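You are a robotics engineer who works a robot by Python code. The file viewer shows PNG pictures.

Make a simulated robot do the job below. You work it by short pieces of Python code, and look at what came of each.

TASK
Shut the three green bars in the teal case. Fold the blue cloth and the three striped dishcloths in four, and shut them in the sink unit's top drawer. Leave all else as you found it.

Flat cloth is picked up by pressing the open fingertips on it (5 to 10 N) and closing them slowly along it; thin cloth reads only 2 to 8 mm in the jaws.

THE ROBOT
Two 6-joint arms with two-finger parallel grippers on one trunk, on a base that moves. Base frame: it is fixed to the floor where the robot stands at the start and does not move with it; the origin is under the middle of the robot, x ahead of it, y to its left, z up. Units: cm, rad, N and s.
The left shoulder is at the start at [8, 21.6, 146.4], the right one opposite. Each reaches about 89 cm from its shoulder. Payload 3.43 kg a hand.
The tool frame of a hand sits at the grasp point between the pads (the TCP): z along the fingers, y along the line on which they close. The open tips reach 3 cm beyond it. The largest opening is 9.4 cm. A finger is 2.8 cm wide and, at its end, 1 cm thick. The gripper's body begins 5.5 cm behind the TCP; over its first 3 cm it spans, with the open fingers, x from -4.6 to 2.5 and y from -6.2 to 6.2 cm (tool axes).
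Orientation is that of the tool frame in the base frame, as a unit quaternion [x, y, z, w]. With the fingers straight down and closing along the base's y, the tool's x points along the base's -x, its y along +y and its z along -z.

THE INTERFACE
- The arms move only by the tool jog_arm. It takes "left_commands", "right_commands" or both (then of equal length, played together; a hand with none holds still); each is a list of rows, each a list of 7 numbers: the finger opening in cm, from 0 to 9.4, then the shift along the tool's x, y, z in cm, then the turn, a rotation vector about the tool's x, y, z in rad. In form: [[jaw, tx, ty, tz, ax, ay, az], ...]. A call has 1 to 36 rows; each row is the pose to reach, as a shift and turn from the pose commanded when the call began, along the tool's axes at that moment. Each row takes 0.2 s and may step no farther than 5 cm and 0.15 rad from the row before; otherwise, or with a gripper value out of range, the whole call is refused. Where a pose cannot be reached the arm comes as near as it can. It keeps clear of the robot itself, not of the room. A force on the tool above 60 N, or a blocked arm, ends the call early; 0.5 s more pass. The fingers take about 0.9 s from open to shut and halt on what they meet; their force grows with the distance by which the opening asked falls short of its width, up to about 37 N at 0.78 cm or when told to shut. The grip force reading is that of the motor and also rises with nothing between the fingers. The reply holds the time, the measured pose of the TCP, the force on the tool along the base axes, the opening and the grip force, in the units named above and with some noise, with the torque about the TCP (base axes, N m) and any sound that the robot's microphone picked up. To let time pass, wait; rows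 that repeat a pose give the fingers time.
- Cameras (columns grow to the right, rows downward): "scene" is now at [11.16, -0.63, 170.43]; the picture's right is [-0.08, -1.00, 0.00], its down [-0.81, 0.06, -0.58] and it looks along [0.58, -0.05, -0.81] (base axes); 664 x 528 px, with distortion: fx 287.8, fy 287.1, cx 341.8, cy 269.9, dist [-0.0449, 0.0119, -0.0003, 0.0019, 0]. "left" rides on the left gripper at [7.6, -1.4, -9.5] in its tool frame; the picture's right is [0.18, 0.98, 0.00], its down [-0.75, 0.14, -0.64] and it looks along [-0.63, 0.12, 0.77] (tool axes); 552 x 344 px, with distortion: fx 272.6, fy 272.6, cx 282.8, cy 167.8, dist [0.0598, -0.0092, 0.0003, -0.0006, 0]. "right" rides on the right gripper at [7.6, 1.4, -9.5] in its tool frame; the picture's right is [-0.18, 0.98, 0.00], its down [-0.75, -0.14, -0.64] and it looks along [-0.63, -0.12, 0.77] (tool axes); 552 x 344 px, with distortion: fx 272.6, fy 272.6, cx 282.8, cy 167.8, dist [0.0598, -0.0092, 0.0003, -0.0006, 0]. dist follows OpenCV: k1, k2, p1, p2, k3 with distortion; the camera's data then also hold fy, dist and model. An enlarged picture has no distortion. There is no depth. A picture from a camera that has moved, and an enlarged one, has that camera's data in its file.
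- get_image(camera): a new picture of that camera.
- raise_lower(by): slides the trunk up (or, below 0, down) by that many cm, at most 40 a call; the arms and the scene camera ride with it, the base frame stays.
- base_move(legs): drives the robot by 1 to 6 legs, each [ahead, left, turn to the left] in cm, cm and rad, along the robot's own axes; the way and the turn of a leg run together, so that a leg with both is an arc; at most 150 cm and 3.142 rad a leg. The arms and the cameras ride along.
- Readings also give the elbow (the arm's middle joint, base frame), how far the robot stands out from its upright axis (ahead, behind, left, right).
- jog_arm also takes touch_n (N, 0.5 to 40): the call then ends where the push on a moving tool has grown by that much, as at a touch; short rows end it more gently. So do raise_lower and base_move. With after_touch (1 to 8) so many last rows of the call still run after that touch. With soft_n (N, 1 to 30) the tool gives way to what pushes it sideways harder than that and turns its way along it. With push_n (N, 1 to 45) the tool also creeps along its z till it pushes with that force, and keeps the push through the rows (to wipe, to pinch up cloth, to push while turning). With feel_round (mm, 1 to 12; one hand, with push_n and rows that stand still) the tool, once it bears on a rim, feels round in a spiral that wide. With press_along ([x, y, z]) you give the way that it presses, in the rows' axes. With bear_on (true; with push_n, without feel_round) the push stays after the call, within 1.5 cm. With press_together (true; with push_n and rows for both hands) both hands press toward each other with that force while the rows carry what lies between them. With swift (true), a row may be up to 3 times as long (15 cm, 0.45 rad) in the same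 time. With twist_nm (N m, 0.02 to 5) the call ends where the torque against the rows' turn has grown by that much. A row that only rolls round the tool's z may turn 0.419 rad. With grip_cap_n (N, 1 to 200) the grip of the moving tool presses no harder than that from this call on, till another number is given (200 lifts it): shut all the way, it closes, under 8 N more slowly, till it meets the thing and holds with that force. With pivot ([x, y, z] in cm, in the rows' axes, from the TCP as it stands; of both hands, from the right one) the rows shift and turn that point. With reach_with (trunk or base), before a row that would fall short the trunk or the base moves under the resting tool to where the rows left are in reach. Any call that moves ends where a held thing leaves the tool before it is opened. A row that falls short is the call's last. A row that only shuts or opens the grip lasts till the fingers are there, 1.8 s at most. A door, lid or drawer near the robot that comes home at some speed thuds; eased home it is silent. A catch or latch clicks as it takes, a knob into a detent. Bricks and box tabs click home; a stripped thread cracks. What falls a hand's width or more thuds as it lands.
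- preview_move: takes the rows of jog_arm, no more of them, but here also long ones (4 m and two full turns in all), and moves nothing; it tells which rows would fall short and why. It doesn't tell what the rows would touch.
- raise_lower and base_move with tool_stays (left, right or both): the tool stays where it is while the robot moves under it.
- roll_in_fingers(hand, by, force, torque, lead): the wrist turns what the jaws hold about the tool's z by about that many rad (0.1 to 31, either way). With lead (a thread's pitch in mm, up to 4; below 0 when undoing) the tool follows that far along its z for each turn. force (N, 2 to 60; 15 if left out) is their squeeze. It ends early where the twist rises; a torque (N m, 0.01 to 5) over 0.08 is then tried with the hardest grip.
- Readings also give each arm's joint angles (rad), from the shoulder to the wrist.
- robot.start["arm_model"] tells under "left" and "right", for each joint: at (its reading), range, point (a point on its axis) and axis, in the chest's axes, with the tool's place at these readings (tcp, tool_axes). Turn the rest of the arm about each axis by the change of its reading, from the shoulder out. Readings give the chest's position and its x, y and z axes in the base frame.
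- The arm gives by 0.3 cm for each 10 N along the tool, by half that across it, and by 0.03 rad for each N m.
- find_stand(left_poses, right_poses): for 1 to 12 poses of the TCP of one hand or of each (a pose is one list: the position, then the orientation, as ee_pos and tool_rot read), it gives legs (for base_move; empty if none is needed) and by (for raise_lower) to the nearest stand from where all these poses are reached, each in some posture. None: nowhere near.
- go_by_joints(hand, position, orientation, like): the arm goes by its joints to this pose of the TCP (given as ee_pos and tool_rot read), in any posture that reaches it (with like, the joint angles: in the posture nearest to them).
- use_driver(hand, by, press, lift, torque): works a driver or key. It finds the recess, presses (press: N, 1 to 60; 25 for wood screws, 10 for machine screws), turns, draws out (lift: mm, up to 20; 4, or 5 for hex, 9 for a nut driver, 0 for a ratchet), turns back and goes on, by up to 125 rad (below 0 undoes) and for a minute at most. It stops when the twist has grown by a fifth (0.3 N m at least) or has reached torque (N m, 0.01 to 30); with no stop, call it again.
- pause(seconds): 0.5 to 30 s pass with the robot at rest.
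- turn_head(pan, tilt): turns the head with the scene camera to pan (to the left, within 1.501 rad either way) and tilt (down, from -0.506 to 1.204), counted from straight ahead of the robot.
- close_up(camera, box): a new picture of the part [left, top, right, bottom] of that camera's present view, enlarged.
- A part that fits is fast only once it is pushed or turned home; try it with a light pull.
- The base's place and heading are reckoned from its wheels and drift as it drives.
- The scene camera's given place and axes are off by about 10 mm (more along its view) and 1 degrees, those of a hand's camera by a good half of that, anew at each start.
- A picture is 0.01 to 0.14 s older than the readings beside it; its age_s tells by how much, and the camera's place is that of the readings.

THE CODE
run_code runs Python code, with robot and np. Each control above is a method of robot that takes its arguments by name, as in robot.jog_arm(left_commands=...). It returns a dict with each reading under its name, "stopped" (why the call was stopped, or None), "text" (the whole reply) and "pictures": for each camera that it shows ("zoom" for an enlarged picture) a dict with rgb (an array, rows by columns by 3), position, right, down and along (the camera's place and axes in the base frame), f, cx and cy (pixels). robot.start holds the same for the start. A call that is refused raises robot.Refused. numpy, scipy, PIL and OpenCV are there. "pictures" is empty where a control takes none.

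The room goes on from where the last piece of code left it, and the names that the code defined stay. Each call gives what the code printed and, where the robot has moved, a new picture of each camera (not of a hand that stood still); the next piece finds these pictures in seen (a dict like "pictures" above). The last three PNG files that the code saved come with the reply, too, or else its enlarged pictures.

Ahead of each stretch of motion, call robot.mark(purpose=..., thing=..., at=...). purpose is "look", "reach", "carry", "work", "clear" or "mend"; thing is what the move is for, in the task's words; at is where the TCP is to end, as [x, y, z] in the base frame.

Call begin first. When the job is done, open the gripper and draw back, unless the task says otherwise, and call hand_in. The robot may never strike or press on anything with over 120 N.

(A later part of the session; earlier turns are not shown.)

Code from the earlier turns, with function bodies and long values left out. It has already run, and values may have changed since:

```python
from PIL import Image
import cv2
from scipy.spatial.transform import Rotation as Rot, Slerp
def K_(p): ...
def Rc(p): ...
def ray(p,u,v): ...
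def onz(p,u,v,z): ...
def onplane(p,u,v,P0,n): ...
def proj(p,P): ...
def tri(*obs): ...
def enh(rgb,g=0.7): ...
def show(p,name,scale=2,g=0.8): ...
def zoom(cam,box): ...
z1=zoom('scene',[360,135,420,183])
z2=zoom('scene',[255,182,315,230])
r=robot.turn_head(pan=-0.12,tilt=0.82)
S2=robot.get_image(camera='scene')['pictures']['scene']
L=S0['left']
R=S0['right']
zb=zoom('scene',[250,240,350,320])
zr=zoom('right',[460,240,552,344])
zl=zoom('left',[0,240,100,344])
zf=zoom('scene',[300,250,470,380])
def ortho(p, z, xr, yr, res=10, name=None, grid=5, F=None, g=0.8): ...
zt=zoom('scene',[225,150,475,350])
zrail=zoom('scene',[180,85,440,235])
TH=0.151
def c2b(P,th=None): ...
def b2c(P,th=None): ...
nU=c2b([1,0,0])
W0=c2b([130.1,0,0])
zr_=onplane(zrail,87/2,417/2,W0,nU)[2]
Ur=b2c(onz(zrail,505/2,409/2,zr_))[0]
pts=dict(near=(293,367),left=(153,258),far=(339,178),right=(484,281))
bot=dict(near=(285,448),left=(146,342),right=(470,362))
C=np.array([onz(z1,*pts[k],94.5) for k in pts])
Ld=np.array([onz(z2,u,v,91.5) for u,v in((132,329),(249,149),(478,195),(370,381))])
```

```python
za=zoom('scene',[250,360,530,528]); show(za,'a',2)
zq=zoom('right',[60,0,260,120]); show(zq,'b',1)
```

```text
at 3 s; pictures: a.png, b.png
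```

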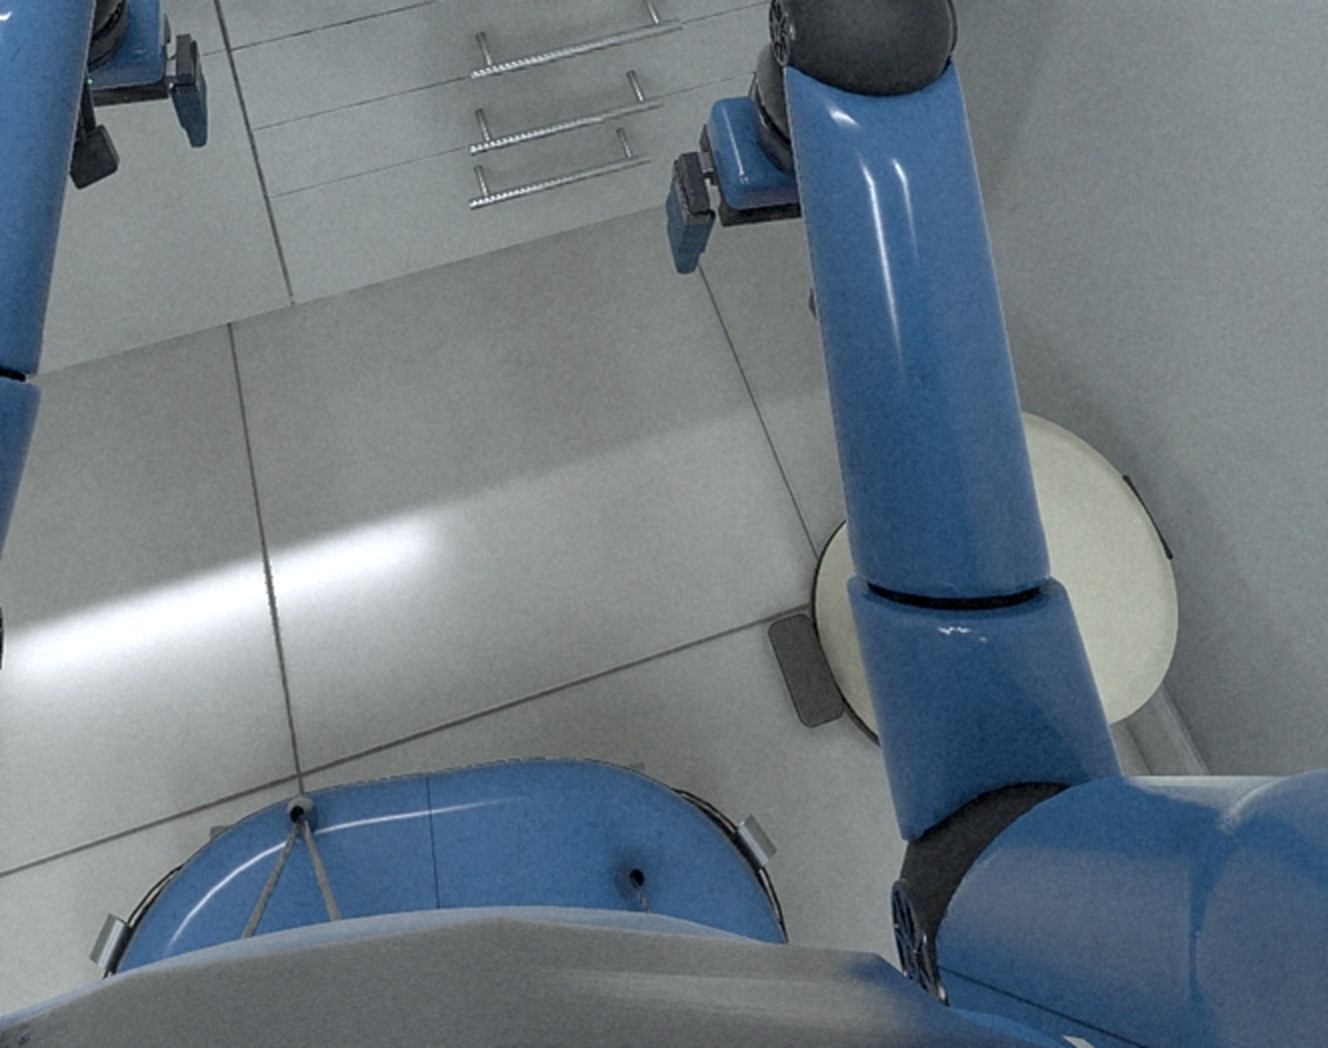

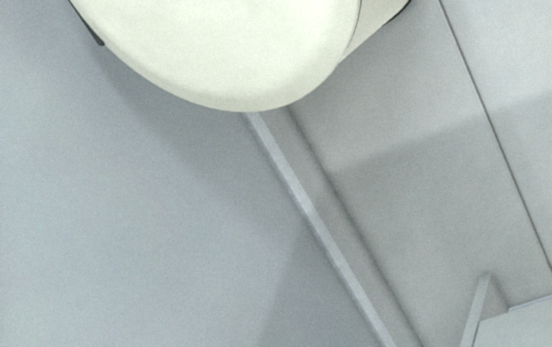

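```python
from scipy.optimize import least_squares
AM=robot.start['arm_model']
JI=[0,1,3,4,5,6]
def fk(h,q,pts=False):
    m=AM[h]; Rm=np.eye(3); t=np.zeros(3); P=[]
    for i in range(7):
        p=np.array(m['point'][i]); P.append(Rm@p+t)
        if i==2: continue
        a=np.array(m['axis'][i]); a=a/np.linalg.norm(a)
        Ri=Rot.from_rotvec(a*(q[i]-m['at'][i])).as_matrix()
        t=t+Rm@(p-Ri@p); Rm=Rm@Ri
    T=Rm@np.array(m['tcp'])+t; Rt=Rm@np.array(m['tool_axes']).T
    return (T,Rt,np.array(P)) if pts else (T,Rt)
def ik(h,P,Rt,stand,q0=None):
    # stand=(x,y,heading,chest z) in the same frame as P
    Rb=Rot.from_euler('z',stand[2]).as_matrix(); o=np.array([stand[0],stand[1],stand[3]])
    Pc=Rb.T@(np.array(P,float)-o); Rcn=Rb.T@Rt
    rg=np.array(AM[h]['range'])[JI]
    q0=np.array(AM[h]['at'] if q0 is None else q0,float)
    def f(x):
        q=np.zeros(7);q[JI]=x;T,R_=fk(h,q)
        return np.r_[T-Pc,20*Rot.from_matrix(R_@Rcn.T).as_rotvec()]
    s=least_squares(f,np.clip(q0[JI],rg[:,0]+1e-3,rg[:,1]-1e-3),bounds=(rg[:,0],rg[:,1]),max_nfev=60)
    q=np.zeros(7);q[JI]=s.x; T,R_,pp=fk(h,q,True)
    return q,float(np.linalg.norm(s.fun)),pp@Rb.T+o
RD=np.array([[-1,0,0],[0,1,0],[0,0,-1.]])
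def ori(head,tilt=0,roll=0):
    # fingers down, leaning by tilt toward heading 'head' (deg); roll about the tool z
    return Rot.from_euler('z',head,degrees=True).as_matrix()@Rot.from_euler('y',-tilt,degrees=True).as_matrix()@RD@Rot.from_euler('z',roll,degrees=True).as_matrix()
print(ori(0,30)[:,2])
print('pedal',[b2c(onz(za,u/2,v/2,4)) for u,v in((768,622),(808,727),(805,612))])
print('bin',b2c(onz(za,812/2,600/2,2)))
for z in (15,25,35): print('base',z,[onz(za,u/2,v/2,z)[:2] for u,v in((100,955),(215,830),(430,772),(560,758),(680,790),(770,850),(787,935))])
for cz in (125,130,135,140):
  for hd,tl in((21.5,30),(21.5,40),(-68.5,40)):
    q,e,pp=ik('right',[119,-49.2,94],ori(hd,tl),(39,-9,0,cz)); print(cz,hd,tl,q,round(e,2),pp[3])
```

```text
[ 0.5   0.   -0.87]
pedal [array([ 29.  , -44.58,   4.  ]), array([ 19.54, -44.59,   4.  ]), array([ 28.77, -48.82,   4.  ])]
bin [ 29.78 -50.62   2.  ]
base 15 [array([16.92, 28.1 ]), array([24.24, 18.05]), array([26.07, -2.09]), array([ 25.63, -14.44]), array([ 21.93, -25.15]), array([ 16.73, -32.25]), array([ 10.94, -32.06])]
base 25 [array([16.6 , 26.24]), array([23.46, 16.82]), array([25.16, -2.03]), array([ 24.76, -13.59]), array([ 21.29, -23.61]), array([ 16.42, -30.26]), array([ 11.01, -30.08])]
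base 35 [array([16.29, 24.37]), array([22.67, 15.6 ]), array([24.26, -1.96]), array([ 23.88, -12.74]), array([ 20.66, -22.08]), array([ 16.12, -28.27]), array([ 11.08, -28.1 ])]
125 21.5 30 [ 0.34  1.14  0.    0.5   0.35 -1.25 -0.76] 0.0 [ 79.4  -42.19 113.18]
125 21.5 40 [ 0.37  0.99  0.    0.75  0.48 -1.23 -0.8 ] 0.0 [ 77.02 -42.37 108.14]
125 -68.5 40 [ 0.1   1.24  0.    0.22 -0.66 -1.17  1.27] 0.6 [ 82.32 -33.98 116.88]
130 21.5 30 [ 0.34  1.2   0.    0.22  0.39 -1.03 -0.85] 0.35 [ 80.03 -42.38 120.29]
130 21.5 40 [ 0.37  1.    0.    0.57  0.52 -1.08 -0.88] 0.0 [ 77.2  -42.44 113.51]
130 -68.5 40 [ 0.1   1.17  0.    0.22 -0.68 -1.08  1.31] 1.57 [ 81.62 -34.04 119.31]
135 21.5 30 [ 0.34  1.12  0.    0.22  0.4  -0.92 -0.88] 1.55 [ 79.29 -42.   122.69]
135 21.5 40 [ 0.37  1.09  0.    0.22  0.61 -0.84 -1.05] 0.51 [ 78.51 -42.88 121.57]
135 -68.5 40 [ 0.11  1.1   0.    0.22 -0.7  -0.98  1.36] 2.84 [ 80.75 -34.14 121.86]
140 21.5 30 [ 0.34  1.05  0.    0.22  0.42 -0.82 -0.91] 3.07 [ 78.41 -41.52 125.22]
140 21.5 40 [ 0.36  1.02  0.    0.22  0.64 -0.74 -1.09] 2.19 [ 77.61 -42.26 124.15]
140 -68.5 40 [ 0.11  1.03  0.    0.22 -0.72 -0.88  1.4 ] 4.4 [ 79.74 -34.27 124.54]
at 3 s; pictures: none, as the robot has not moved
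```

```python
tops=dict(A=[(393,161),(438,150),(483,243),(435,256)],B=[(358,337),(509,330),(511,363),(356,369)],C=[(143,384),(260,295),(293,321),(176,413)])
BAR={}
for k,c in tops.items():
    Pp=np.array([onz(zb,u,v,92.9) for u,v in c]); e=[Pp[(i+1)%4]-Pp[i] for i in range(4)]; l=[np.linalg.norm(x) for x in e]
    i=int(np.argmax(l)); d=e[i]-e[(i+2)%4]; hd=(np.degrees(np.arctan2(d[1],d[0])-TH)+90)%180-90
    BAR[k]=(b2c(Pp.mean(0)),hd); print(k,BAR[k],np.round(l,2))
d=(C[1]-C[0])+(C[2]-C[3]); print('case short head',np.degrees(np.arctan2(d[1],d[0])-TH))
d=(C[3]-C[0])+(C[2]-C[1]); print('case long head',np.degrees(np.arctan2(d[1],d[0])-TH))
d=(Ld[1]-Ld[0])+(Ld[2]-Ld[3]); print('lid long head',np.degrees(np.arctan2(d[1],d[0])-TH),b2c(Ld.mean(0)))
for cz in (128,132,136):
  st=(39.5,-11,0,cz); print('chest',cz)
  for tl in (35,):
    for n,P,hd in (('A',BAR['A'][0],BAR['A'][1]),('B',BAR['B'][0],BAR['B'][1]),('C',BAR['C'][0],BAR['C'][1]),('lid',[102.5,1,95],60),('lid2',[102.5,1,95],-30),('case',[119,-49.2,94],21.5),('case2',[119,-49.2,94],-68.5)):
        q,e,pp=ik('right',[P[0],P[1],94],ori(hd,tl),st); print(n,tl,q,round(e,2),pp[3])
```

```text
A (array([ 84.52, -13.11,  92.9 ]), np.float64(6.296759419222383)) [2.74 7.92 2.82 7.96]
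B (array([ 73.96, -10.68,  92.9 ]), np.float64(77.54604681340476)) [8.13 2.26 8.22 2.17]
C (array([76.87,  0.4 , 92.9 ]), np.float64(-56.848517907528276)) [8.15 2.73 8.18 2.77]
case short head 21.72283736017887
case long head -68.16735639040964
lid long head -29.78129834967679 [102.47   0.94  91.5 ]
chest 128
A 35 [-0.62  0.05  0.    2.27 -0.29 -1.76  0.38] 0.0 [ 51.83 -29.45  91.98]
B 35 [-0.41 -0.09  0.    2.42  0.51 -1.9  -0.67] 0.0 [ 47.99 -32.34  91.59]
C 35 [-1.1   0.34  0.    1.74 -0.76 -2.01  1.64] 6.41 [ 54.57 -18.75  95.06]
lid 35 [-0.44  0.62  0.    1.39  0.33 -1.49 -0.54] 0.0 [ 69.24 -22.22 100.7 ]
lid2 35 [-0.72  0.79  0.    1.08 -0.58 -1.63  1.14] 0.0 [ 68.7  -13.89 105.04]
case 35 [ 0.33  0.98  0.    0.71  0.41 -1.22 -0.76] 0.0 [ 77.85 -43.07 110.88]
case2 35 [ 0.09  1.22  0.    0.22 -0.58 -1.17  1.26] 0.91 [ 82.61 -35.63 118.88]
chest 132
A 35 [-0.62 -0.02  0.    2.2  -0.29 -1.63  0.41] 0.0 [ 49.92 -30.81  95.71]
B 35 [-0.41 -0.16  0.    2.34  0.49 -1.77 -0.74] 0.0 [ 45.62 -33.37  95.64]
C 35 [-1.09  0.34  0.    1.64 -0.7  -2.01  1.72] 4.63 [ 54.7  -18.79  99.07]
lid 35 [-0.44  0.59  0.    1.31  0.34 -1.39 -0.58] 0.0 [ 68.43 -22.6  103.94]
lid2 35 [-0.72  0.77  0.    0.99 -0.57 -1.54  1.2 ] 0.0 [ 68.37 -14.18 108.51]
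case 35 [ 0.33  1.    0.    0.54  0.43 -1.09 -0.82] 0.0 [ 78.19 -43.19 115.56]
case2 35 [ 0.09  1.16  0.    0.22 -0.59 -1.09  1.29] 1.74 [ 82.01 -35.67 120.84]
chest 136
A 35 [-0.62 -0.07  0.    2.11 -0.29 -1.5   0.45] 0.0 [ 48.49 -31.84  99.61]
B 35 [-0.41 -0.21  0.    2.25  0.48 -1.64 -0.81] 0.0 [ 43.9  -34.12  99.79]
C 35 [-1.08  0.35  0.    1.53 -0.65 -2.01  1.8 ] 2.67 [ 54.96 -18.49 103.26]
lid 35 [-0.44  0.57  0.    1.22  0.35 -1.28 -0.62] 0.0 [ 67.92 -22.84 107.47]
lid2 35 [-0.72  0.77  0.    0.87 -0.58 -1.44  1.27] 0.0 [ 68.34 -14.21 112.46]
case 35 [ 0.33  1.09  0.    0.22  0.5  -0.87 -0.94] 0.4 [ 79.5  -43.59 122.61]
case2 35 [ 0.09  1.1   0.    0.22 -0.6  -1.01  1.32] 2.77 [ 81.3  -35.74 122.87]
at 3 s; pictures: none, as the robot has not moved
```

```python
from scipy.interpolate import PchipInterpolator
ST=r
RZ=lambda a: Rot.from_euler('z',a).as_matrix()
CMD={}; JAW={'left':9.4,'right':9.4}
def meas(h): return b2c(ST[h+'_ee_pos']),RZ(-TH)@Rot.from_quat(ST[h+'_tool_rot']).as_matrix()
def cur(h):
    P,R_=meas(h)
    if h in CMD:
        Pc,Rc_=CMD[h]
        if np.linalg.norm(Pc-P)<0.35 and Rot.from_matrix(Rc_@R_.T).magnitude()<0.02: return Pc,Rc_
    return P,R_
def stand():
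    c=b2c(ST['chest position']); ax=np.array(ST['chest axes'])[0]; return (c[0],c[1],np.arctan2(ax[1],ax[0])-TH,c[2])
def plan(W,v=4.0,w=0.13,ease=True,nmin=2):
    # W: {hand:[(P,R,jaw),...]} in the counter frame; None keeps the value
    data={};n=len(next(iter(W.values())));seg=np.zeros(n)
    for h,wp in W.items():
        P0,R0=cur(h);Ps=[P0];Rs=[R0];J=[JAW[h]]
        for p,r_,j in wp:
            Ps.append(Ps[-1] if p is None else np.array(p,float));Rs.append(Rs[-1] if r_ is None else r_);J.append(J[-1] if j is None else j)
        rv=np.array([Rot.from_matrix(R0.T@x).as_rotvec() for x in Rs]);Ps=np.array(Ps)
        for i in range(n): seg[i]=max(seg[i],np.linalg.norm(Ps[i+1]-Ps[i])/v,Rot.from_matrix(Rs[i].T@Rs[i+1]).magnitude()/w,0.3)
        data[h]=(P0,R0,Ps,rv,np.array(J,float))
    T=np.r_[0,np.cumsum(seg)];N=max(nmin,int(np.ceil(T[-1]*(1.15 if ease else 1)-1e-6)))
    while True:
        s=np.arange(1,N+1)/N
        if ease:
            a=min(0.5,2.0/N); s=np.where(s<a,s*s/(2*a),np.where(s>1-a,1-a-(1-s)**2/(2*a),s-a/2))/(1-a)
        out={};ok=True
        for h,(P0,R0,Ps,rv,J) in data.items():
            Pi=PchipInterpolator(T,Ps)(s*T[-1]);ri=PchipInterpolator(T,rv)(s*T[-1]);Ji=np.interp(s*T[-1],T,J)
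            sh=(Pi-P0)@R0;rr=Rot.from_rotvec(np.vstack([[0,0,0],ri]))
            if np.linalg.norm(np.diff(np.vstack([[0,0,0],sh]),axis=0),axis=1).max()>4.9 or (rr[:-1].inv()*rr[1:]).magnitude().max()>0.147: ok=False
            out[h]=dict(rows=np.c_[np.clip(Ji,0,9.4),sh,ri],P=Pi,R=[R0@x for x in Rot.from_rotvec(ri).as_matrix()])
        if ok: return out
        N+=1
def check(pl,st=None,verbose=True):
    st=stand() if st is None else st
    for h,d in pl.items():
        q=np.array(ST[h+'_joint angles']);worst=0;dq=0;ez=[];cz=[]
        for P,R_ in zip(d['P'],d['R']):
            q2,e,pp=ik(h,P,R_,st,q);dq=max(dq,np.abs(q2-q).max());q=q2;worst=max(worst,e)
            for t in np.linspace(0,1,6):
                x=pp[3]*(1-t)+pp[5]*t
                if x[0]>62: ez.append(x[2])
            cz.append((P+R_@[7.6,0,-9.5])[2])
        if verbose: print(h,'rows',len(d['P']),'ik err %.2f'%worst,'max dq %.2f'%dq,'q end',q,'elbow',pp[3],'arm low over counter',round(min(ez),1) if ez else None,'cam low %.1f'%min(cz))
def prev(pl):
    print(robot.preview_move(**{h+'_commands':d['rows'].tolist() for h,d in pl.items()})['text'])
def rep(hs=('left','right')):
    for h in hs:
        P,R_=meas(h);print(h,'P',P,'z',R_[:,2],'F',b2c(ST[h+'_contact_force']),'open',ST[h+'_opening'],'grip',ST[h+'_finger_force'],'q',np.array(ST[h+'_joint angles']))
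    print('stand',np.array(stand()),'stopped:',ST['stopped'],'t',ST['time_s'],[l for l in ST['text'].split('\n') if 'sound' in l.lower() or 'heard' in l.lower()])
def run(pl,hold=0,quiet=False,**kw):
    global ST
    a={h+'_commands':d['rows'].tolist()+[d['rows'][-1].tolist()]*hold for h,d in pl.items()}
    ST=robot.jog_arm(**a,**kw)
    for h,d in pl.items():
        JAW[h]=float(d['rows'][-1][0])
        if ST['stopped'] or 'push_n' in kw or 'soft_n' in kw: CMD.pop(h,None)
        else: CMD[h]=(d['P'][-1],d['R'][-1])
    if not quiet: rep(list(pl))
    return ST
def mark(p,t,at): robot.mark(purpose=p,thing=t,at=[float(x) for x in c2b(at)])
def cf(p):
    q=dict(p)
    for k in('position','right','down','along'): q[k]=b2c(p[k])
    return q
def Z(cam,box): return cf(zoom(cam,box))
def img(cam): return cf(robot.get_image(camera=cam)['pictures'][cam])
rep()
st0=stand()
def rel(P,hd): return RZ(st0[2])@np.array([P[0],P[1],0])+[st0[0],st0[1],P[2]],hd+np.degrees(st0[2])
pL,hL=rel([46,36,124],10); pR,hR=rel([36,0,109],-35)
pl=plan({'left':[(pL,ori(hL,45),9.4)],'right':[(pR,ori(hR,28),5.0)]})
check(pl);prev(pl)
for cz in (146,142): print(ik('right',[76.9,.4,94],ori(-57,35),(39.5,-11,0,cz)),ik('right',[75,3,104],ori(-57,35),(39.5,-11,0,cz))[:2])
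```

```text
left P [55.63  7.55 94.06] z [ 0.  0. -1.] F [ 0.08 -0.11  0.  ] open 9.41 grip 0.0 q [-0.12  0.3   0.    1.44  0.   -1.74  0.12]
right P [ 35.97 -28.8   99.7 ] z [ 0.  0. -1.] F [ 0.   0.  -0.1] open 9.41 grip 0.0 q [ 0.05 -0.06  0.    2.07  0.   -2.01 -0.04]
stand [  0.02  -0.    -0.15 146.41] stopped: None t 3.0 []
left rows 11 ik err 0.00 max dq 0.17 q end [ 0.47  0.17  0.    2.53  0.22 -1.93 -0.13] elbow [ 20.39  23.11 111.32] arm low over counter None cam low 104.2
right rows 11 ik err 2.14 max dq 0.16 q end [-0.93  0.01  0.    2.18 -0.58 -2.01  1.22] elbow [  7.61 -19.61 110.23] arm low over counter None cam low 109.3
right hand would fall short: row 8, 9, 10, 11 (row 8: joint 5 at its end (1 is at the shoulder); short by 2.9 cm and 0.087 rad; no clear posture reaches the last pose from here; it does with the base -7.1 cm ahead and 7.1 to the left; it does with the tool turned by [0.192, -0.14, 0.122] rad about the base axes; with reach_with the robot looks for a place from which the rows are in reach)
(array([-1.08,  0.38,  0.  ,  1.22, -0.55, -1.87,  1.98]), 2.7756130180054065e-14, array([[ 47.47, -32.56, 156.21],
       [ 47.47, -32.56, 146.02],
       [ 49.37, -29.04, 135.92],
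       [ 55.42, -17.78, 113.68],
       [ 60.27,  -8.75, 110.25],
       [ 70.49,  10.27, 110.79],
       [ 72.68,   6.89, 105.06]])) (array([-1.14,  0.39,  0.  ,  1.46, -0.63, -2.01,  1.87]), 3.0451878252838864)
(array([-1.08,  0.37,  0.  ,  1.35, -0.58, -1.98,  1.91]), 7.226346528117082e-14, array([[ 47.47, -32.56, 152.21],
       [ 47.47, -32.56, 142.02],
       [ 49.35, -29.07, 131.9 ],
       [ 55.37, -17.88, 109.62],
       [ 60.39,  -8.54, 107.52],
       [ 70.49,  10.27, 110.79],
       [ 72.68,   6.89, 105.06]])) (array([-1.15,  0.38,  0.  ,  1.58, -0.69, -2.01,  1.79]), 5.064808850529179)
at 3 s; pictures: scene
```

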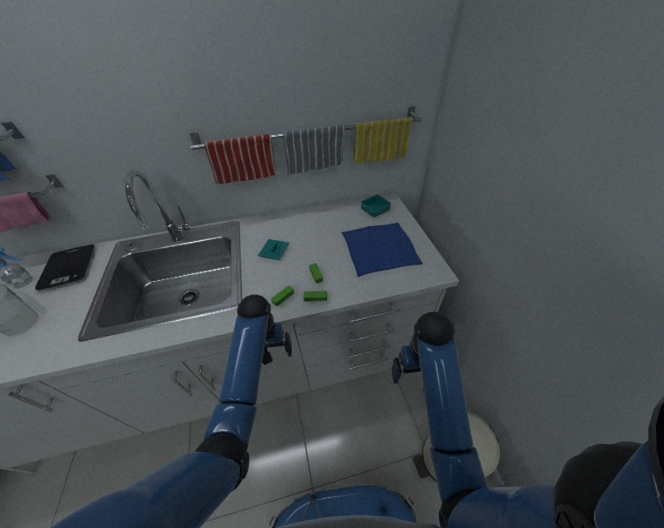

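```python
for cz in (131,134):
  for n,hd in (('A',6.3),('B',77.5),('C',123)):
    for z in (94.3,102):
        P=BAR[n][0].copy();P[2]=z
        q,e,pp=ik('right',P,ori(hd,35),(39.5,-11,0,cz));print(cz,n,z,q,round(e,2),pp[3])
pL,hL=rel([46,36,124],10); pR,hR=rel([41,-4,117],0)
pl=plan({'left':[(pL,ori(hL,45),9.4)],'right':[(pR,ori(hR,45),5.0)]})
check(pl);prev(pl)
```

```text
131 A 94.3 [-0.62 -0.    0.    2.22 -0.29 -1.67  0.4 ] 0.0 [ 50.49 -30.41  94.77]
131 A 102 [-0.62  0.15  0.    2.34 -0.3  -1.93  0.32] 0.0 [ 54.84 -27.29  95.73]
131 B 94.3 [-0.41 -0.14  0.    2.37  0.5  -1.81 -0.72] 0.0 [ 46.31 -33.08  94.61]
131 B 102 [-0.41 -0.    0.    2.5   0.55 -2.01 -0.58] 0.85 [ 50.77 -31.15  94.76]
131 C 94.3 [-0.57  0.28  0.    1.85  0.69 -2.01 -1.23] 0.34 [ 58.84 -25.24  97.19]
131 C 102 [-0.56  0.31  0.    1.99  0.79 -2.01 -1.09] 3.53 [ 59.86 -24.79  97.65]
134 A 94.3 [-0.62 -0.04  0.    2.16 -0.28 -1.57  0.43] 0.0 [ 49.26 -31.29  97.65]
134 A 102 [-0.62  0.08  0.    2.3  -0.29 -1.83  0.35] 0.0 [ 52.95 -28.65  98.21]
134 B 94.3 [-0.41 -0.18  0.    2.3   0.49 -1.71 -0.77] 0.0 [ 44.8  -33.73  97.7 ]
134 B 102 [-0.41 -0.04  0.    2.45  0.53 -1.96 -0.63] 0.0 [ 49.44 -31.72  97.65]
134 C 94.3 [-0.57  0.25  0.    1.79  0.67 -1.96 -1.29] 0.0 [ 58.13 -25.69  99.87]
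134 C 102 [-0.57  0.29  0.    1.94  0.75 -2.01 -1.15] 2.33 [ 59.32 -25.03 100.4 ]
left rows 11 ik err 0.00 max dq 0.17 q end [ 0.47  0.17  0.    2.53  0.22 -1.93 -0.13] elbow [ 20.39  23.11 111.32] arm low over counter None cam low 104.2
right rows 11 ik err 0.00 max dq 0.10 q end [-0.76 -0.05  0.    2.47 -0.52 -1.77  0.48] elbow [  6.17 -21.48 110.04] arm low over counter None cam low 109.5
every row is in reach
at 3 s; pictures: scene
```

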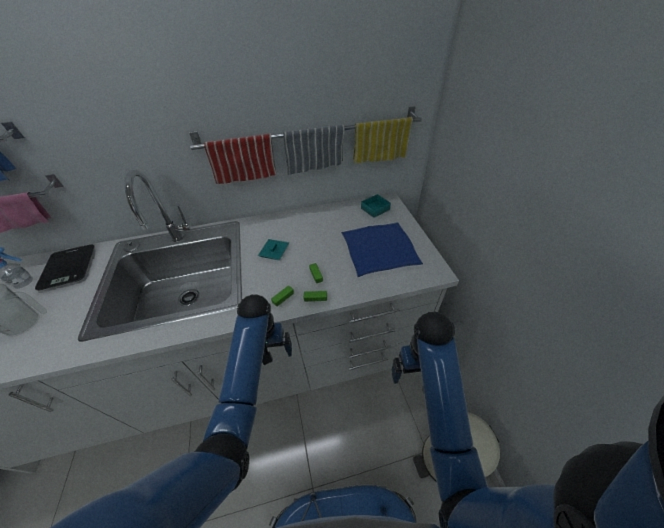

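```python
pL,hL=rel([46,36,124],10); pR,hR=rel([35,-10,109],65)
pl=plan({'left':[(pL,ori(hL,45),9.4)],'right':[(pR,ori(hR,35),5.5)]})
check(pl);prev(pl)
mark('reach','green bar',[74.5,-20,109])
run(pl)
def drive(u,v,hd,**kw):
    global ST
    s=stand(); d=RZ(-s[2])@np.array([u-s[0],v-s[1],0]); t=hd-s[2]
    V=np.eye(2) if abs(t)<1e-4 else np.array([[np.sin(t)/t,-(1-np.cos(t))/t],[(1-np.cos(t))/t,np.sin(t)/t]])
    a=np.linalg.solve(V,d[:2]); ST=robot.base_move(legs=[[float(a[0]),float(a[1]),float(t)]],**kw); CMD.clear(); rep()
def lift(by,**kw):
    global ST
    ST=robot.raise_lower(by=float(by),**kw); CMD.clear(); rep()
drive(39.3,-10,0)
print(ST['text'])
```

```text
left rows 12 ik err 0.00 max dq 0.16 q end [ 0.47  0.17  0.    2.53  0.22 -1.93 -0.13] elbow [ 20.39  23.11 111.32] arm low over counter None cam low 104.2
right rows 12 ik err 0.00 max dq 0.08 q end [-0.04 -0.27  0.    2.45  0.56 -1.83 -0.85] elbow [ -1.29 -21.87 110.49] arm low over counter None cam low 109.3
every row is in reach
left P [ 50.91  28.7  124.04] z [ 0.71  0.02 -0.71] F [0.95 0.26 0.5 ] open 9.41 grip 0.1 q [ 0.47  0.17  0.    2.54  0.22 -1.93 -0.13]
right P [ 33.12 -15.15 109.01] z [ 0.32  0.48 -0.82] F [-1.9   2.82  0.9 ] open 5.61 grip 0.0 q [-0.04 -0.27  0.    2.45  0.56 -1.83 -0.85]
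stand [  0.03  -0.    -0.15 146.41] stopped: None t 5.8 []
left P [ 84.92  25.61 123.98] z [ 0.7   0.11 -0.71] F [ 0.2  -0.03  0.3 ] open 9.41 grip 0.1 q [ 0.47  0.17  0.    2.54  0.22 -1.93 -0.13]
right P [ 73.47 -20.28 108.96] z [ 0.25  0.52 -0.82] F [-3.78  3.1   2.1 ] open 5.61 grip 0.0 q [-0.04 -0.27  0.    2.45  0.55 -1.83 -0.85]
stand [ 38.6   -9.93  -0.01 146.41] stopped: None t 10.1 []
time_s: 10.1
left_ee_pos: [80.1, 38.09, 123.98]
left_tool_rot: [-0.144, 0.913, 0.06, 0.378]
left_contact_force: [0.2, 0.0, 0.3]
left_ft_torque: [0.2, 0.18, 0.16]
left_opening: 9.41
left_finger_force: 0.1
left_joint angles: [0.466, 0.169, 0.0, 2.536, 0.22, -1.932, -0.133]
left_elbow: [52.4, 24.0, 111.3]
right_ee_pos: [75.69, -9.0, 108.96]
right_tool_rot: [-0.567, 0.767, 0.179, 0.241]
right_contact_force: [-4.2, 2.5, 2.1]
right_ft_torque: [-0.31, -0.24, -0.27]
right_opening: 5.61
right_finger_force: 0.0
right_joint angles: [-0.044, -0.267, 0.0, 2.454, 0.553, -1.833, -0.846]
right_elbow: [44.6, -25.3, 110.5]
trunk travel left (down, up): [-79.6, 4.4]
robot x, y, heading: [39.34, -4.19, 0.144]
stands out: [50.0, 41.0, 42.0, 33.0]
chest position: [39.65, -4.01, 146.41]
chest axes: [[0.9901, 0.1403, -0.0008], [-0.1403, 0.9901, 0.0], [0.0008, 0.0001, 1.0]]
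head pan, tilt: [-0.12, 0.82]
at 10 s; pictures: scene, right, left
```

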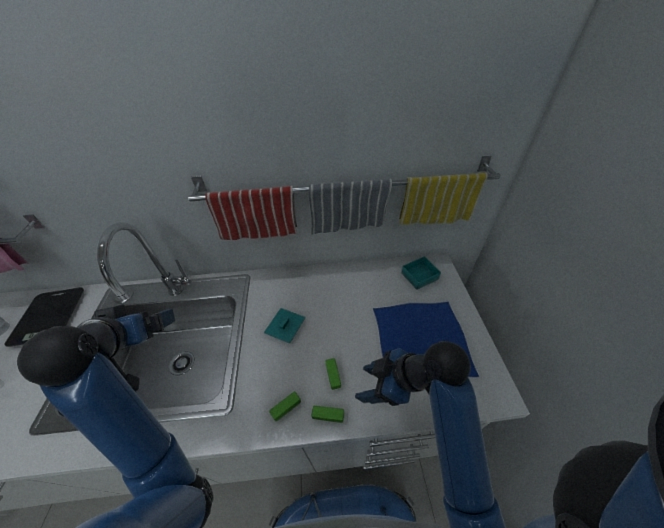

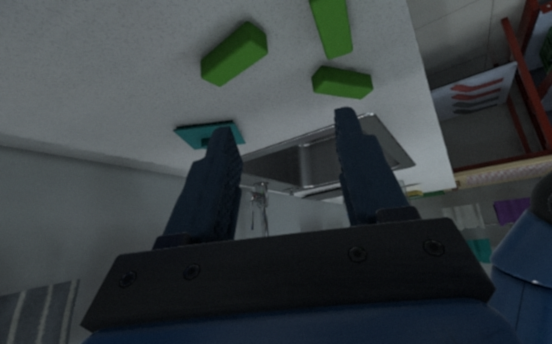

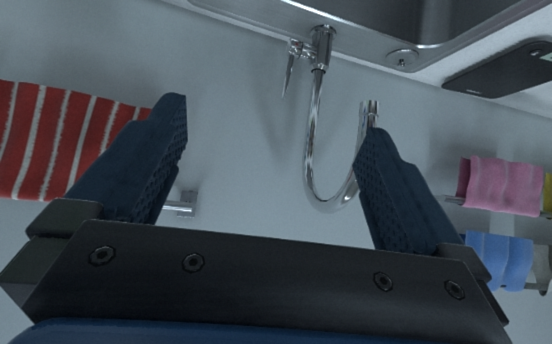

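```python
LOG=[]
def snap(cam,box=None):
    p=Z(cam,box) if box is not None else img(cam)
    p['cam']=cam; p['tool']=meas(cam) if cam!='scene' else None; p['stand']=stand(); LOG.append(p); return p
s3=snap('scene',[255,345,365,432]); r3=snap('right',[190,0,390,125]); c3=snap('scene',[390,248,454,298])
show(s3,'a',1.5);show(r3,'b',2);show(c3,'c',1.5)
S3=snap('scene');R3=snap('right');L3=snap('left')
```

```text
at 10 s; pictures: a.png, b.png, c.png
```

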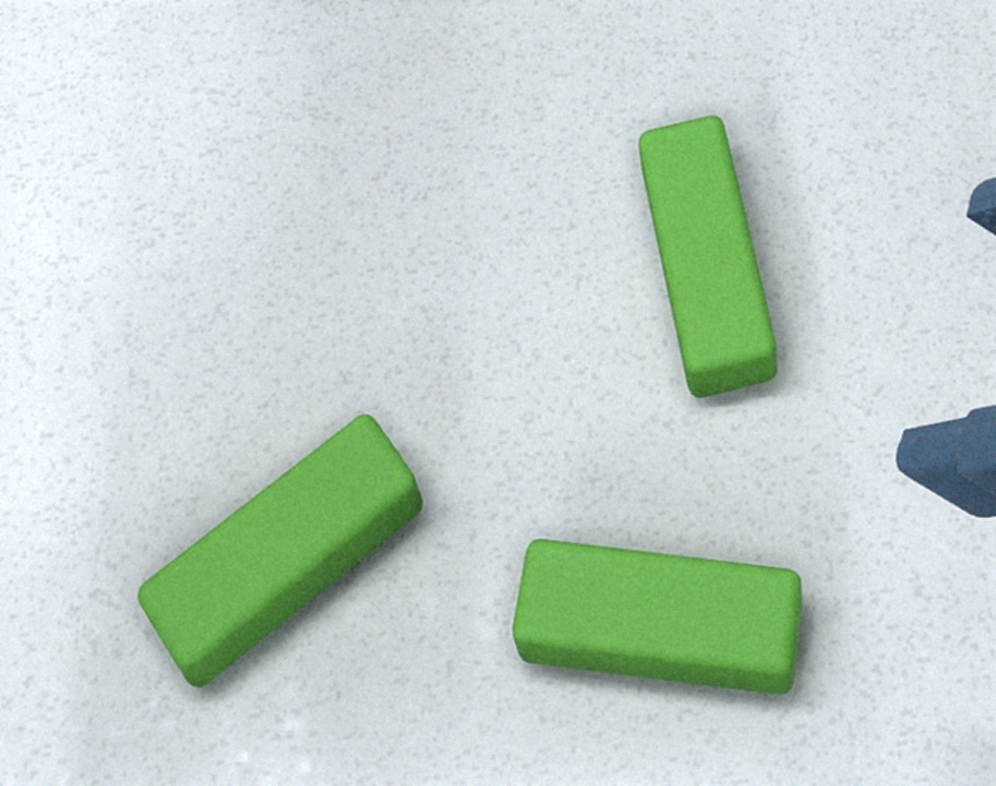

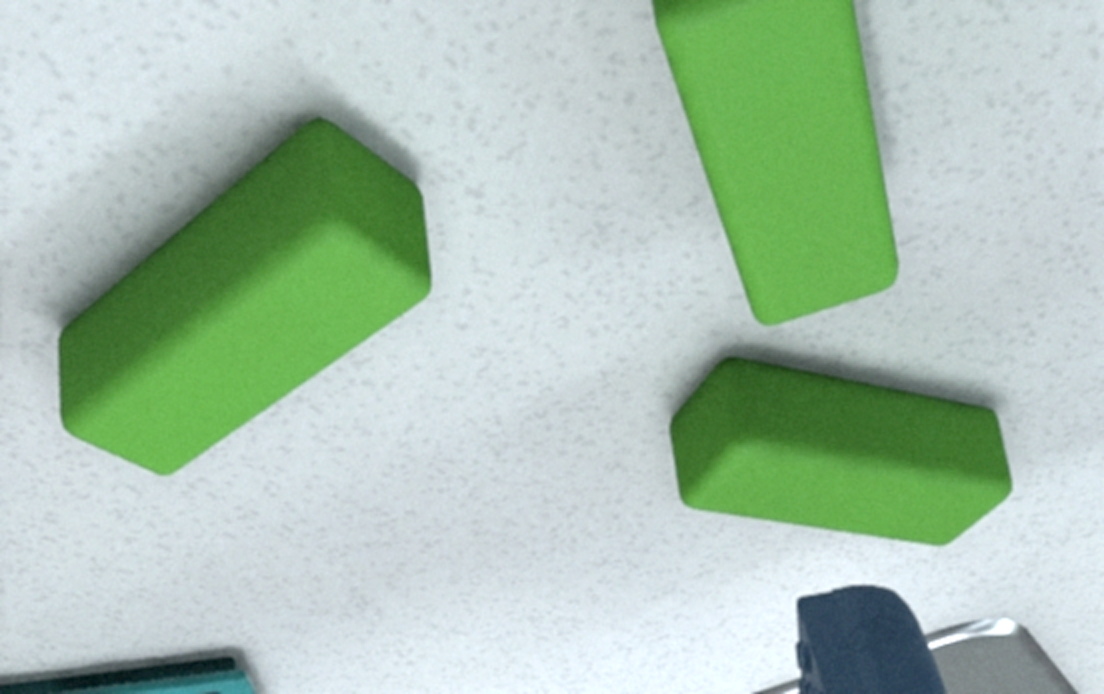

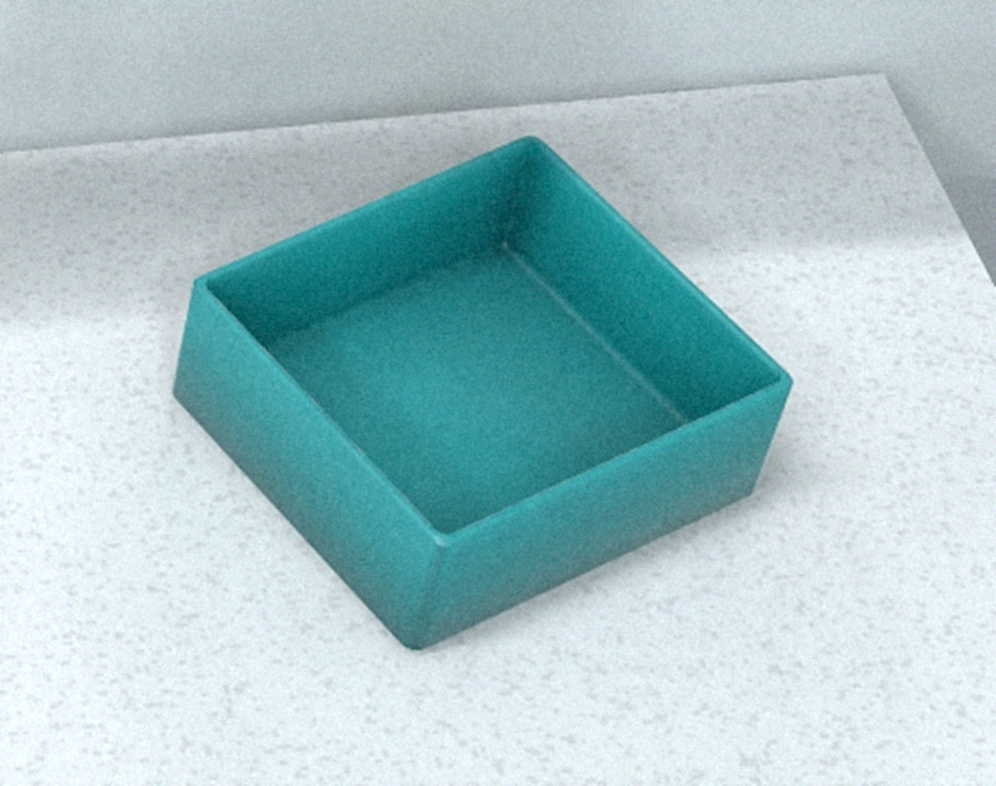

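```python
def gmask(p):
    a=cv2.GaussianBlur(p['rgb'].astype(np.float32),(0,0),1.0); return (a[...,1]-a[...,2])/(a[...,1]+a[...,2]+8)
def tmask(p):
    a=cv2.GaussianBlur(p['rgb'].astype(np.float32),(0,0),1.0); return (np.minimum(a[...,1],a[...,2]*1.15)-a[...,0])/(a[...,1]+a[...,0]+8)
DIRS=np.array([[np.cos(a),np.sin(a)] for a in np.linspace(0,2*np.pi,72,endpoint=False)])
def blob(m,uv,th):
    n,lab=cv2.connectedComponents((cv2.morphologyEx((m>th).astype(np.uint8),cv2.MORPH_OPEN,np.ones((3,3)))))
    k=lab[int(uv[1]),int(uv[0])]; assert k>0
    c=max(cv2.findContours((lab==k).astype(np.uint8),cv2.RETR_EXTERNAL,cv2.CHAIN_APPROX_NONE)[0],key=len)[:,0,:].astype(float)
    return c
SG=np.array([[a,b,c] for a in(-1,1) for b in(-1,1) for c in(-1,1)],float)
def boxpts(c,yaw,dims,rr): return (SG*(np.array(dims)/2-rr))@RZ(yaw).T+c
def sil(p,pts,rr):
    uv=proj(p,pts); dep=(pts-p['position'])@Rc(p)[:,2]; return uv,rr*p['f']/dep
def hullres(cont,uv,rad):
    # signed distance of contour points to the hull of the discs
    ang=np.linspace(0,2*np.pi,24,endpoint=False); pts=(uv[:,None,:]+rad[:,None,None]*np.c_[np.cos(ang),np.sin(ang)][None]).reshape(-1,2)
    from scipy.spatial import ConvexHull
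    eq=ConvexHull(pts).equations; return (cont@eq[:,:2].T+eq[:,2]).max(1)
CAL={'scene':np.zeros(6),'right':np.zeros(6),'left':np.zeros(6)}
def corr(p,c=None):
    c=CAL[p['cam']] if c is None else c
    R_=Rc(p); q=dict(p); q['position']=p['position']+R_@c[:3]; M=R_@Rot.from_rotvec(c[3:]).as_matrix()
    q['right'],q['down'],q['along']=M.T; return q
OB=[]
def addob(p,k,uv,n=60,mask=gmask,th=0.17):
    c=blob(mask(p),uv,th); H,W=p['rgb'].shape[:2]
    c=c[(c[:,0]>2)&(c[:,1]>2)&(c[:,0]<W-3)&(c[:,1]<H-3)]
    OB.append((p,k,c[np.linspace(0,len(c)-1,n).astype(int)]))
for k,uv in dict(A=(470,165),B=(440,405),C=(190,365)).items(): addob(s3,k,uv)
for k,uv in dict(A=(125,150),B=(390,70),C=(420,230)).items(): addob(r3,k,uv)
def fitbars(x0,free=True):
    def f(x):
        L_,W_,H_,rr,z0=x[9:14]; cal={'scene':x[14:20],'right':x[20:26]}; res=[]
        for p,k,c in OB:
            i='ABC'.index(k)*3; q=corr(p,cal[p['cam']])
            uv,rad=sil(q,boxpts([x[i],x[i+1],z0+H_/2],x[i+2],(L_,W_,H_),rr),rr); res.append((hullres(c,uv,rad)+0.5)/2)
        res+=[x[14:17]/0.7,x[17:20]/0.012,x[20:23]/0.35,x[23:26]/0.007]
        return np.concatenate(res)
    s=least_squares(f,x0,loss='soft_l1',x_scale=np.r_[[1,1,.1]*3,[1]*5,[1]*3,[.02]*3,[1]*3,[.02]*3]); return s.x,np.sqrt(np.mean(s.fun**2))*2
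x0=np.r_[84.5,-13.1,.11,74,-10.7,1.35,76.9,.4,-.99,8.1,2.5,2.5,.3,90.4,np.zeros(12)]
xb,e=fitbars(x0); np.set_printoptions(precision=3); print(xb[:9].reshape(3,3),xb[9:14],xb[14:20],xb[20:],e)
```

```text
[[ 84.329 -11.266   0.107]
 [ 73.743  -8.672   1.319]
 [ 77.16    2.257  -1.014]] [ 8.141  2.896  2.636  0.403 91.086] [-0.521  0.396 -0.03   0.003 -0.011  0.014] [-0.106  0.046 -0.08   0.002 -0.    -0.003] 0.504057963128318
at 10 s; pictures: none, as the robot has not moved
```

```python
def hv(hd): return np.array([np.cos(np.radians(hd)),np.sin(np.radians(hd)),0])
hC=np.degrees(xb[8])+180; gC=np.array([xb[6],xb[7],95.3])-1.05*hv(hC)
pl=plan({'right':[(gC+[0,0,4.5]-1.0*hv(hC),ori(hC,35),5.0)]},v=3.5)
check(pl)
mark('reach','green bar',gC)
run(pl)
R4=snap('right'); r4=snap('right',[130,0,430,190]); show(r4,'a',2)
s4=snap('scene',[255,345,365,432]); show(s4,'b',1.5)
```

```text
right rows 9 ik err 0.00 max dq 0.15 q end [-0.536  0.245  0.     1.58   0.629 -1.796 -1.447] elbow [ 57.082 -25.352 112.173] arm low over counter 113.1 cam low 103.2
right P [78.188  0.585 99.87 ] z [-0.305  0.482 -0.821] F [-1.528 -0.071  0.1  ] open 5.01 grip 0.2 q [-0.538  0.25   0.     1.58   0.627 -1.801 -1.45 ]
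stand [ 38.497  -9.914  -0.01  146.41 ] stopped: None t 12.2 []
at 12 s; pictures: scene, right, a.png, b.png
```

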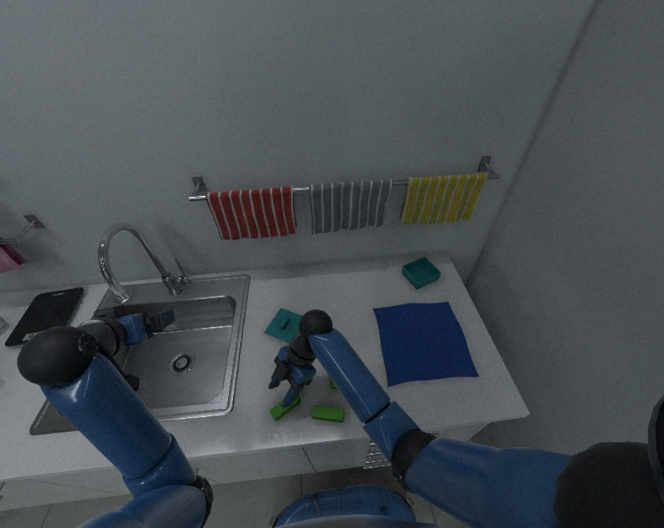

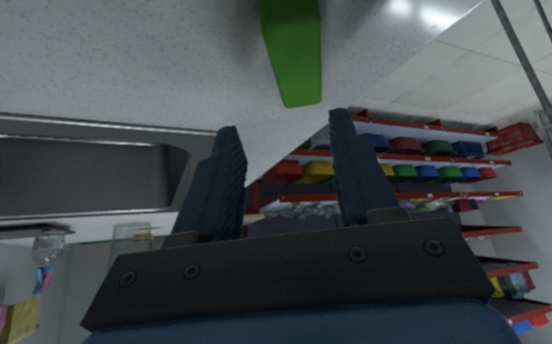

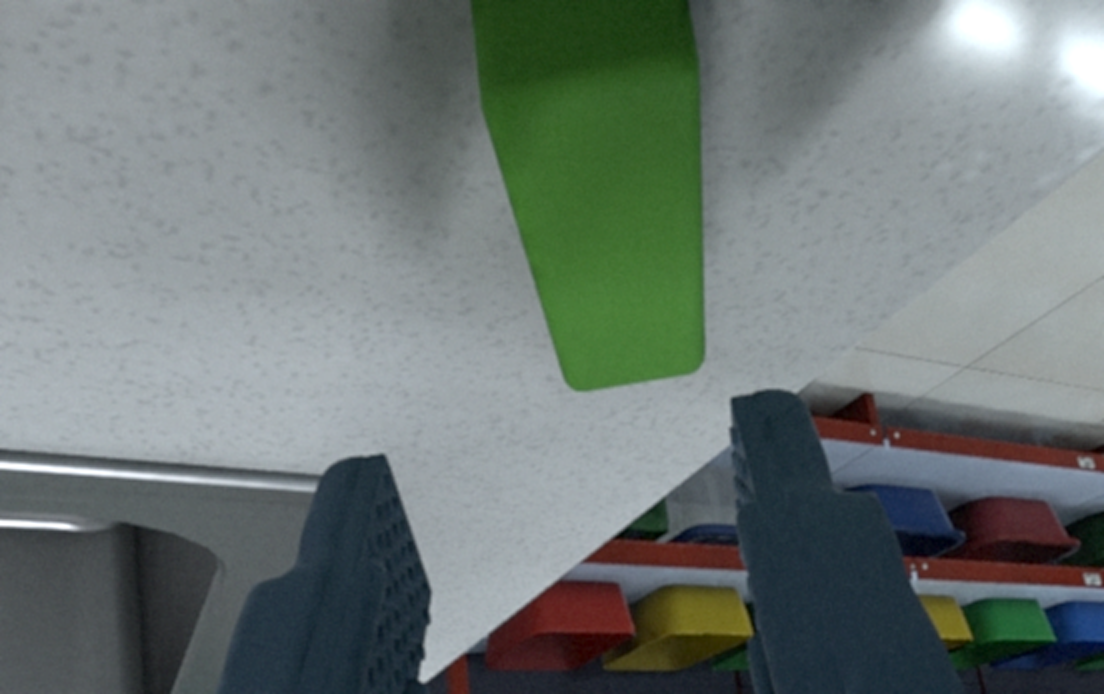

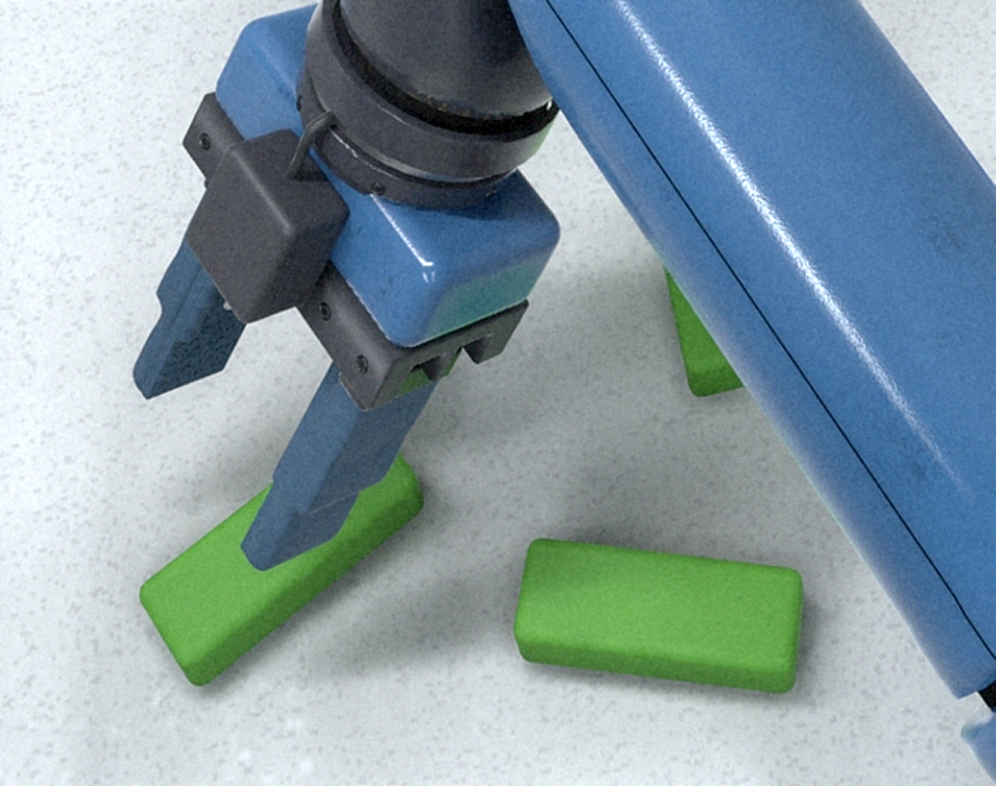

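```python
def toolpt(T,x): return T[0]+T[1]@np.array(x,float)
T4=meas('right')
PT=[(r4,toolpt(T4,[1.4,-2.5,3]),(385/2,455/2),2),(r4,toolpt(T4,[1.4,2.5,3]),(731/2,398/2),2),
    (s4,toolpt(T4,[-1.4,-2.5,3]),(148/1.5,399/1.5),2),(s4,toolpt(T4,[1.4,-2.5,3]),(225/1.5,366/1.5),2),(s4,toolpt(T4,[-1.4,2.5,3]),(241/1.5,545/1.5),2)]
for p,X,uv,_ in PT: print(proj(p,X)[0],uv)
addob(r4,'C',(300,100))
def fitbars(x0):
    def f(x):
        L_,W_,H_,rr,z0=x[9:14]; cal={'scene':x[14:20],'right':x[20:26]}; res=[]
        for p,k,c in OB:
            i='ABC'.index(k)*3; q=corr(p,cal[p['cam']])
            uv,rad=sil(q,boxpts([x[i],x[i+1],z0+H_/2],x[i+2],(L_,W_,H_),rr),rr); res.append((hullres(c,uv,rad)+0.5)/2)
        for p,X,uv,sg in PT: res.append((proj(corr(p,cal[p['cam']]),X)[0]-uv)/sg)
        res+=[x[14:17]/0.7,x[17:20]/0.012,x[20:23]/0.35,x[23:26]/0.007]
        return np.concatenate(res)
    s=least_squares(f,x0,loss='soft_l1',x_scale=np.r_[[1,1,.1]*3,[1]*5,[1]*3,[.02]*3,[1]*3,[.02]*3]); return s.x,np.sqrt(np.mean(s.fun**2))*2
xb,e=fitbars(xb); print(xb[:9].reshape(3,3),xb[9:14],xb[14:20],xb[20:],e)
CAL['scene']=xb[14:20];CAL['right']=xb[20:26]
for p,X,uv,_ in PT: print(proj(corr(p),X)[0],uv)
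```

```text
[182.941 203.675] (192.5, 227.5)
[364.105 172.374] (365.5, 199.0)
[ 75.804 286.692] (98.66666666666667, 266.0)
[129.149 265.584] (150.0, 244.0)
[136.683 382.68 ] (160.66666666666666, 363.3333333333333)
[[ 83.576 -12.078   0.115]
 [ 72.978  -9.571   1.331]
 [ 76.258   1.373  -1.003]] [ 8.133  2.882  2.637  0.395 90.846] [-0.301  0.664 -0.173 -0.001 -0.008 -0.   ] [-0.301 -0.393 -1.068  0.006  0.011 -0.004] 0.6652176750002683
[194.555 226.541] (192.5, 227.5)
[362.975 199.432] (365.5, 199.0)
[ 98.09  265.647] (98.66666666666667, 266.0)
[150.84  245.334] (150.0, 244.0)
[158.883 360.679] (160.66666666666666, 363.3333333333333)
at 12 s; pictures: none, as the robot has not moved
```

```python
hC=np.degrees(xb[8])+180; top=xb[13]+xb[11]; gC=np.array([xb[6],xb[7],top-1.5+3.26])-0.95*hv(hC); print(gC,hC)
pl=plan({'right':[(gC+[0,0,2.2]-0.3*hv(hC),ori(hC,35),5.0),(gC,None,5.0)]},v=1.5)
run(pl)
r5=snap('right',[130,0,430,190]); show(r5,'a',2)
s5=snap('scene',[255,345,365,432]); show(s5,'b',1.5)
```

```text
[76.769  0.572 95.243] 122.5475474261624
right P [76.708  0.567 95.27 ] z [-0.309  0.481 -0.821] F [-2.768  0.421  0.5  ] open 5.01 grip 0.0 q [-0.555  0.204  0.     1.496  0.613 -1.691 -1.517]
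stand [ 38.518  -9.907  -0.01  146.41 ] stopped: None t 13.5 []
at 13 s; pictures: scene, right, a.png, b.png
```

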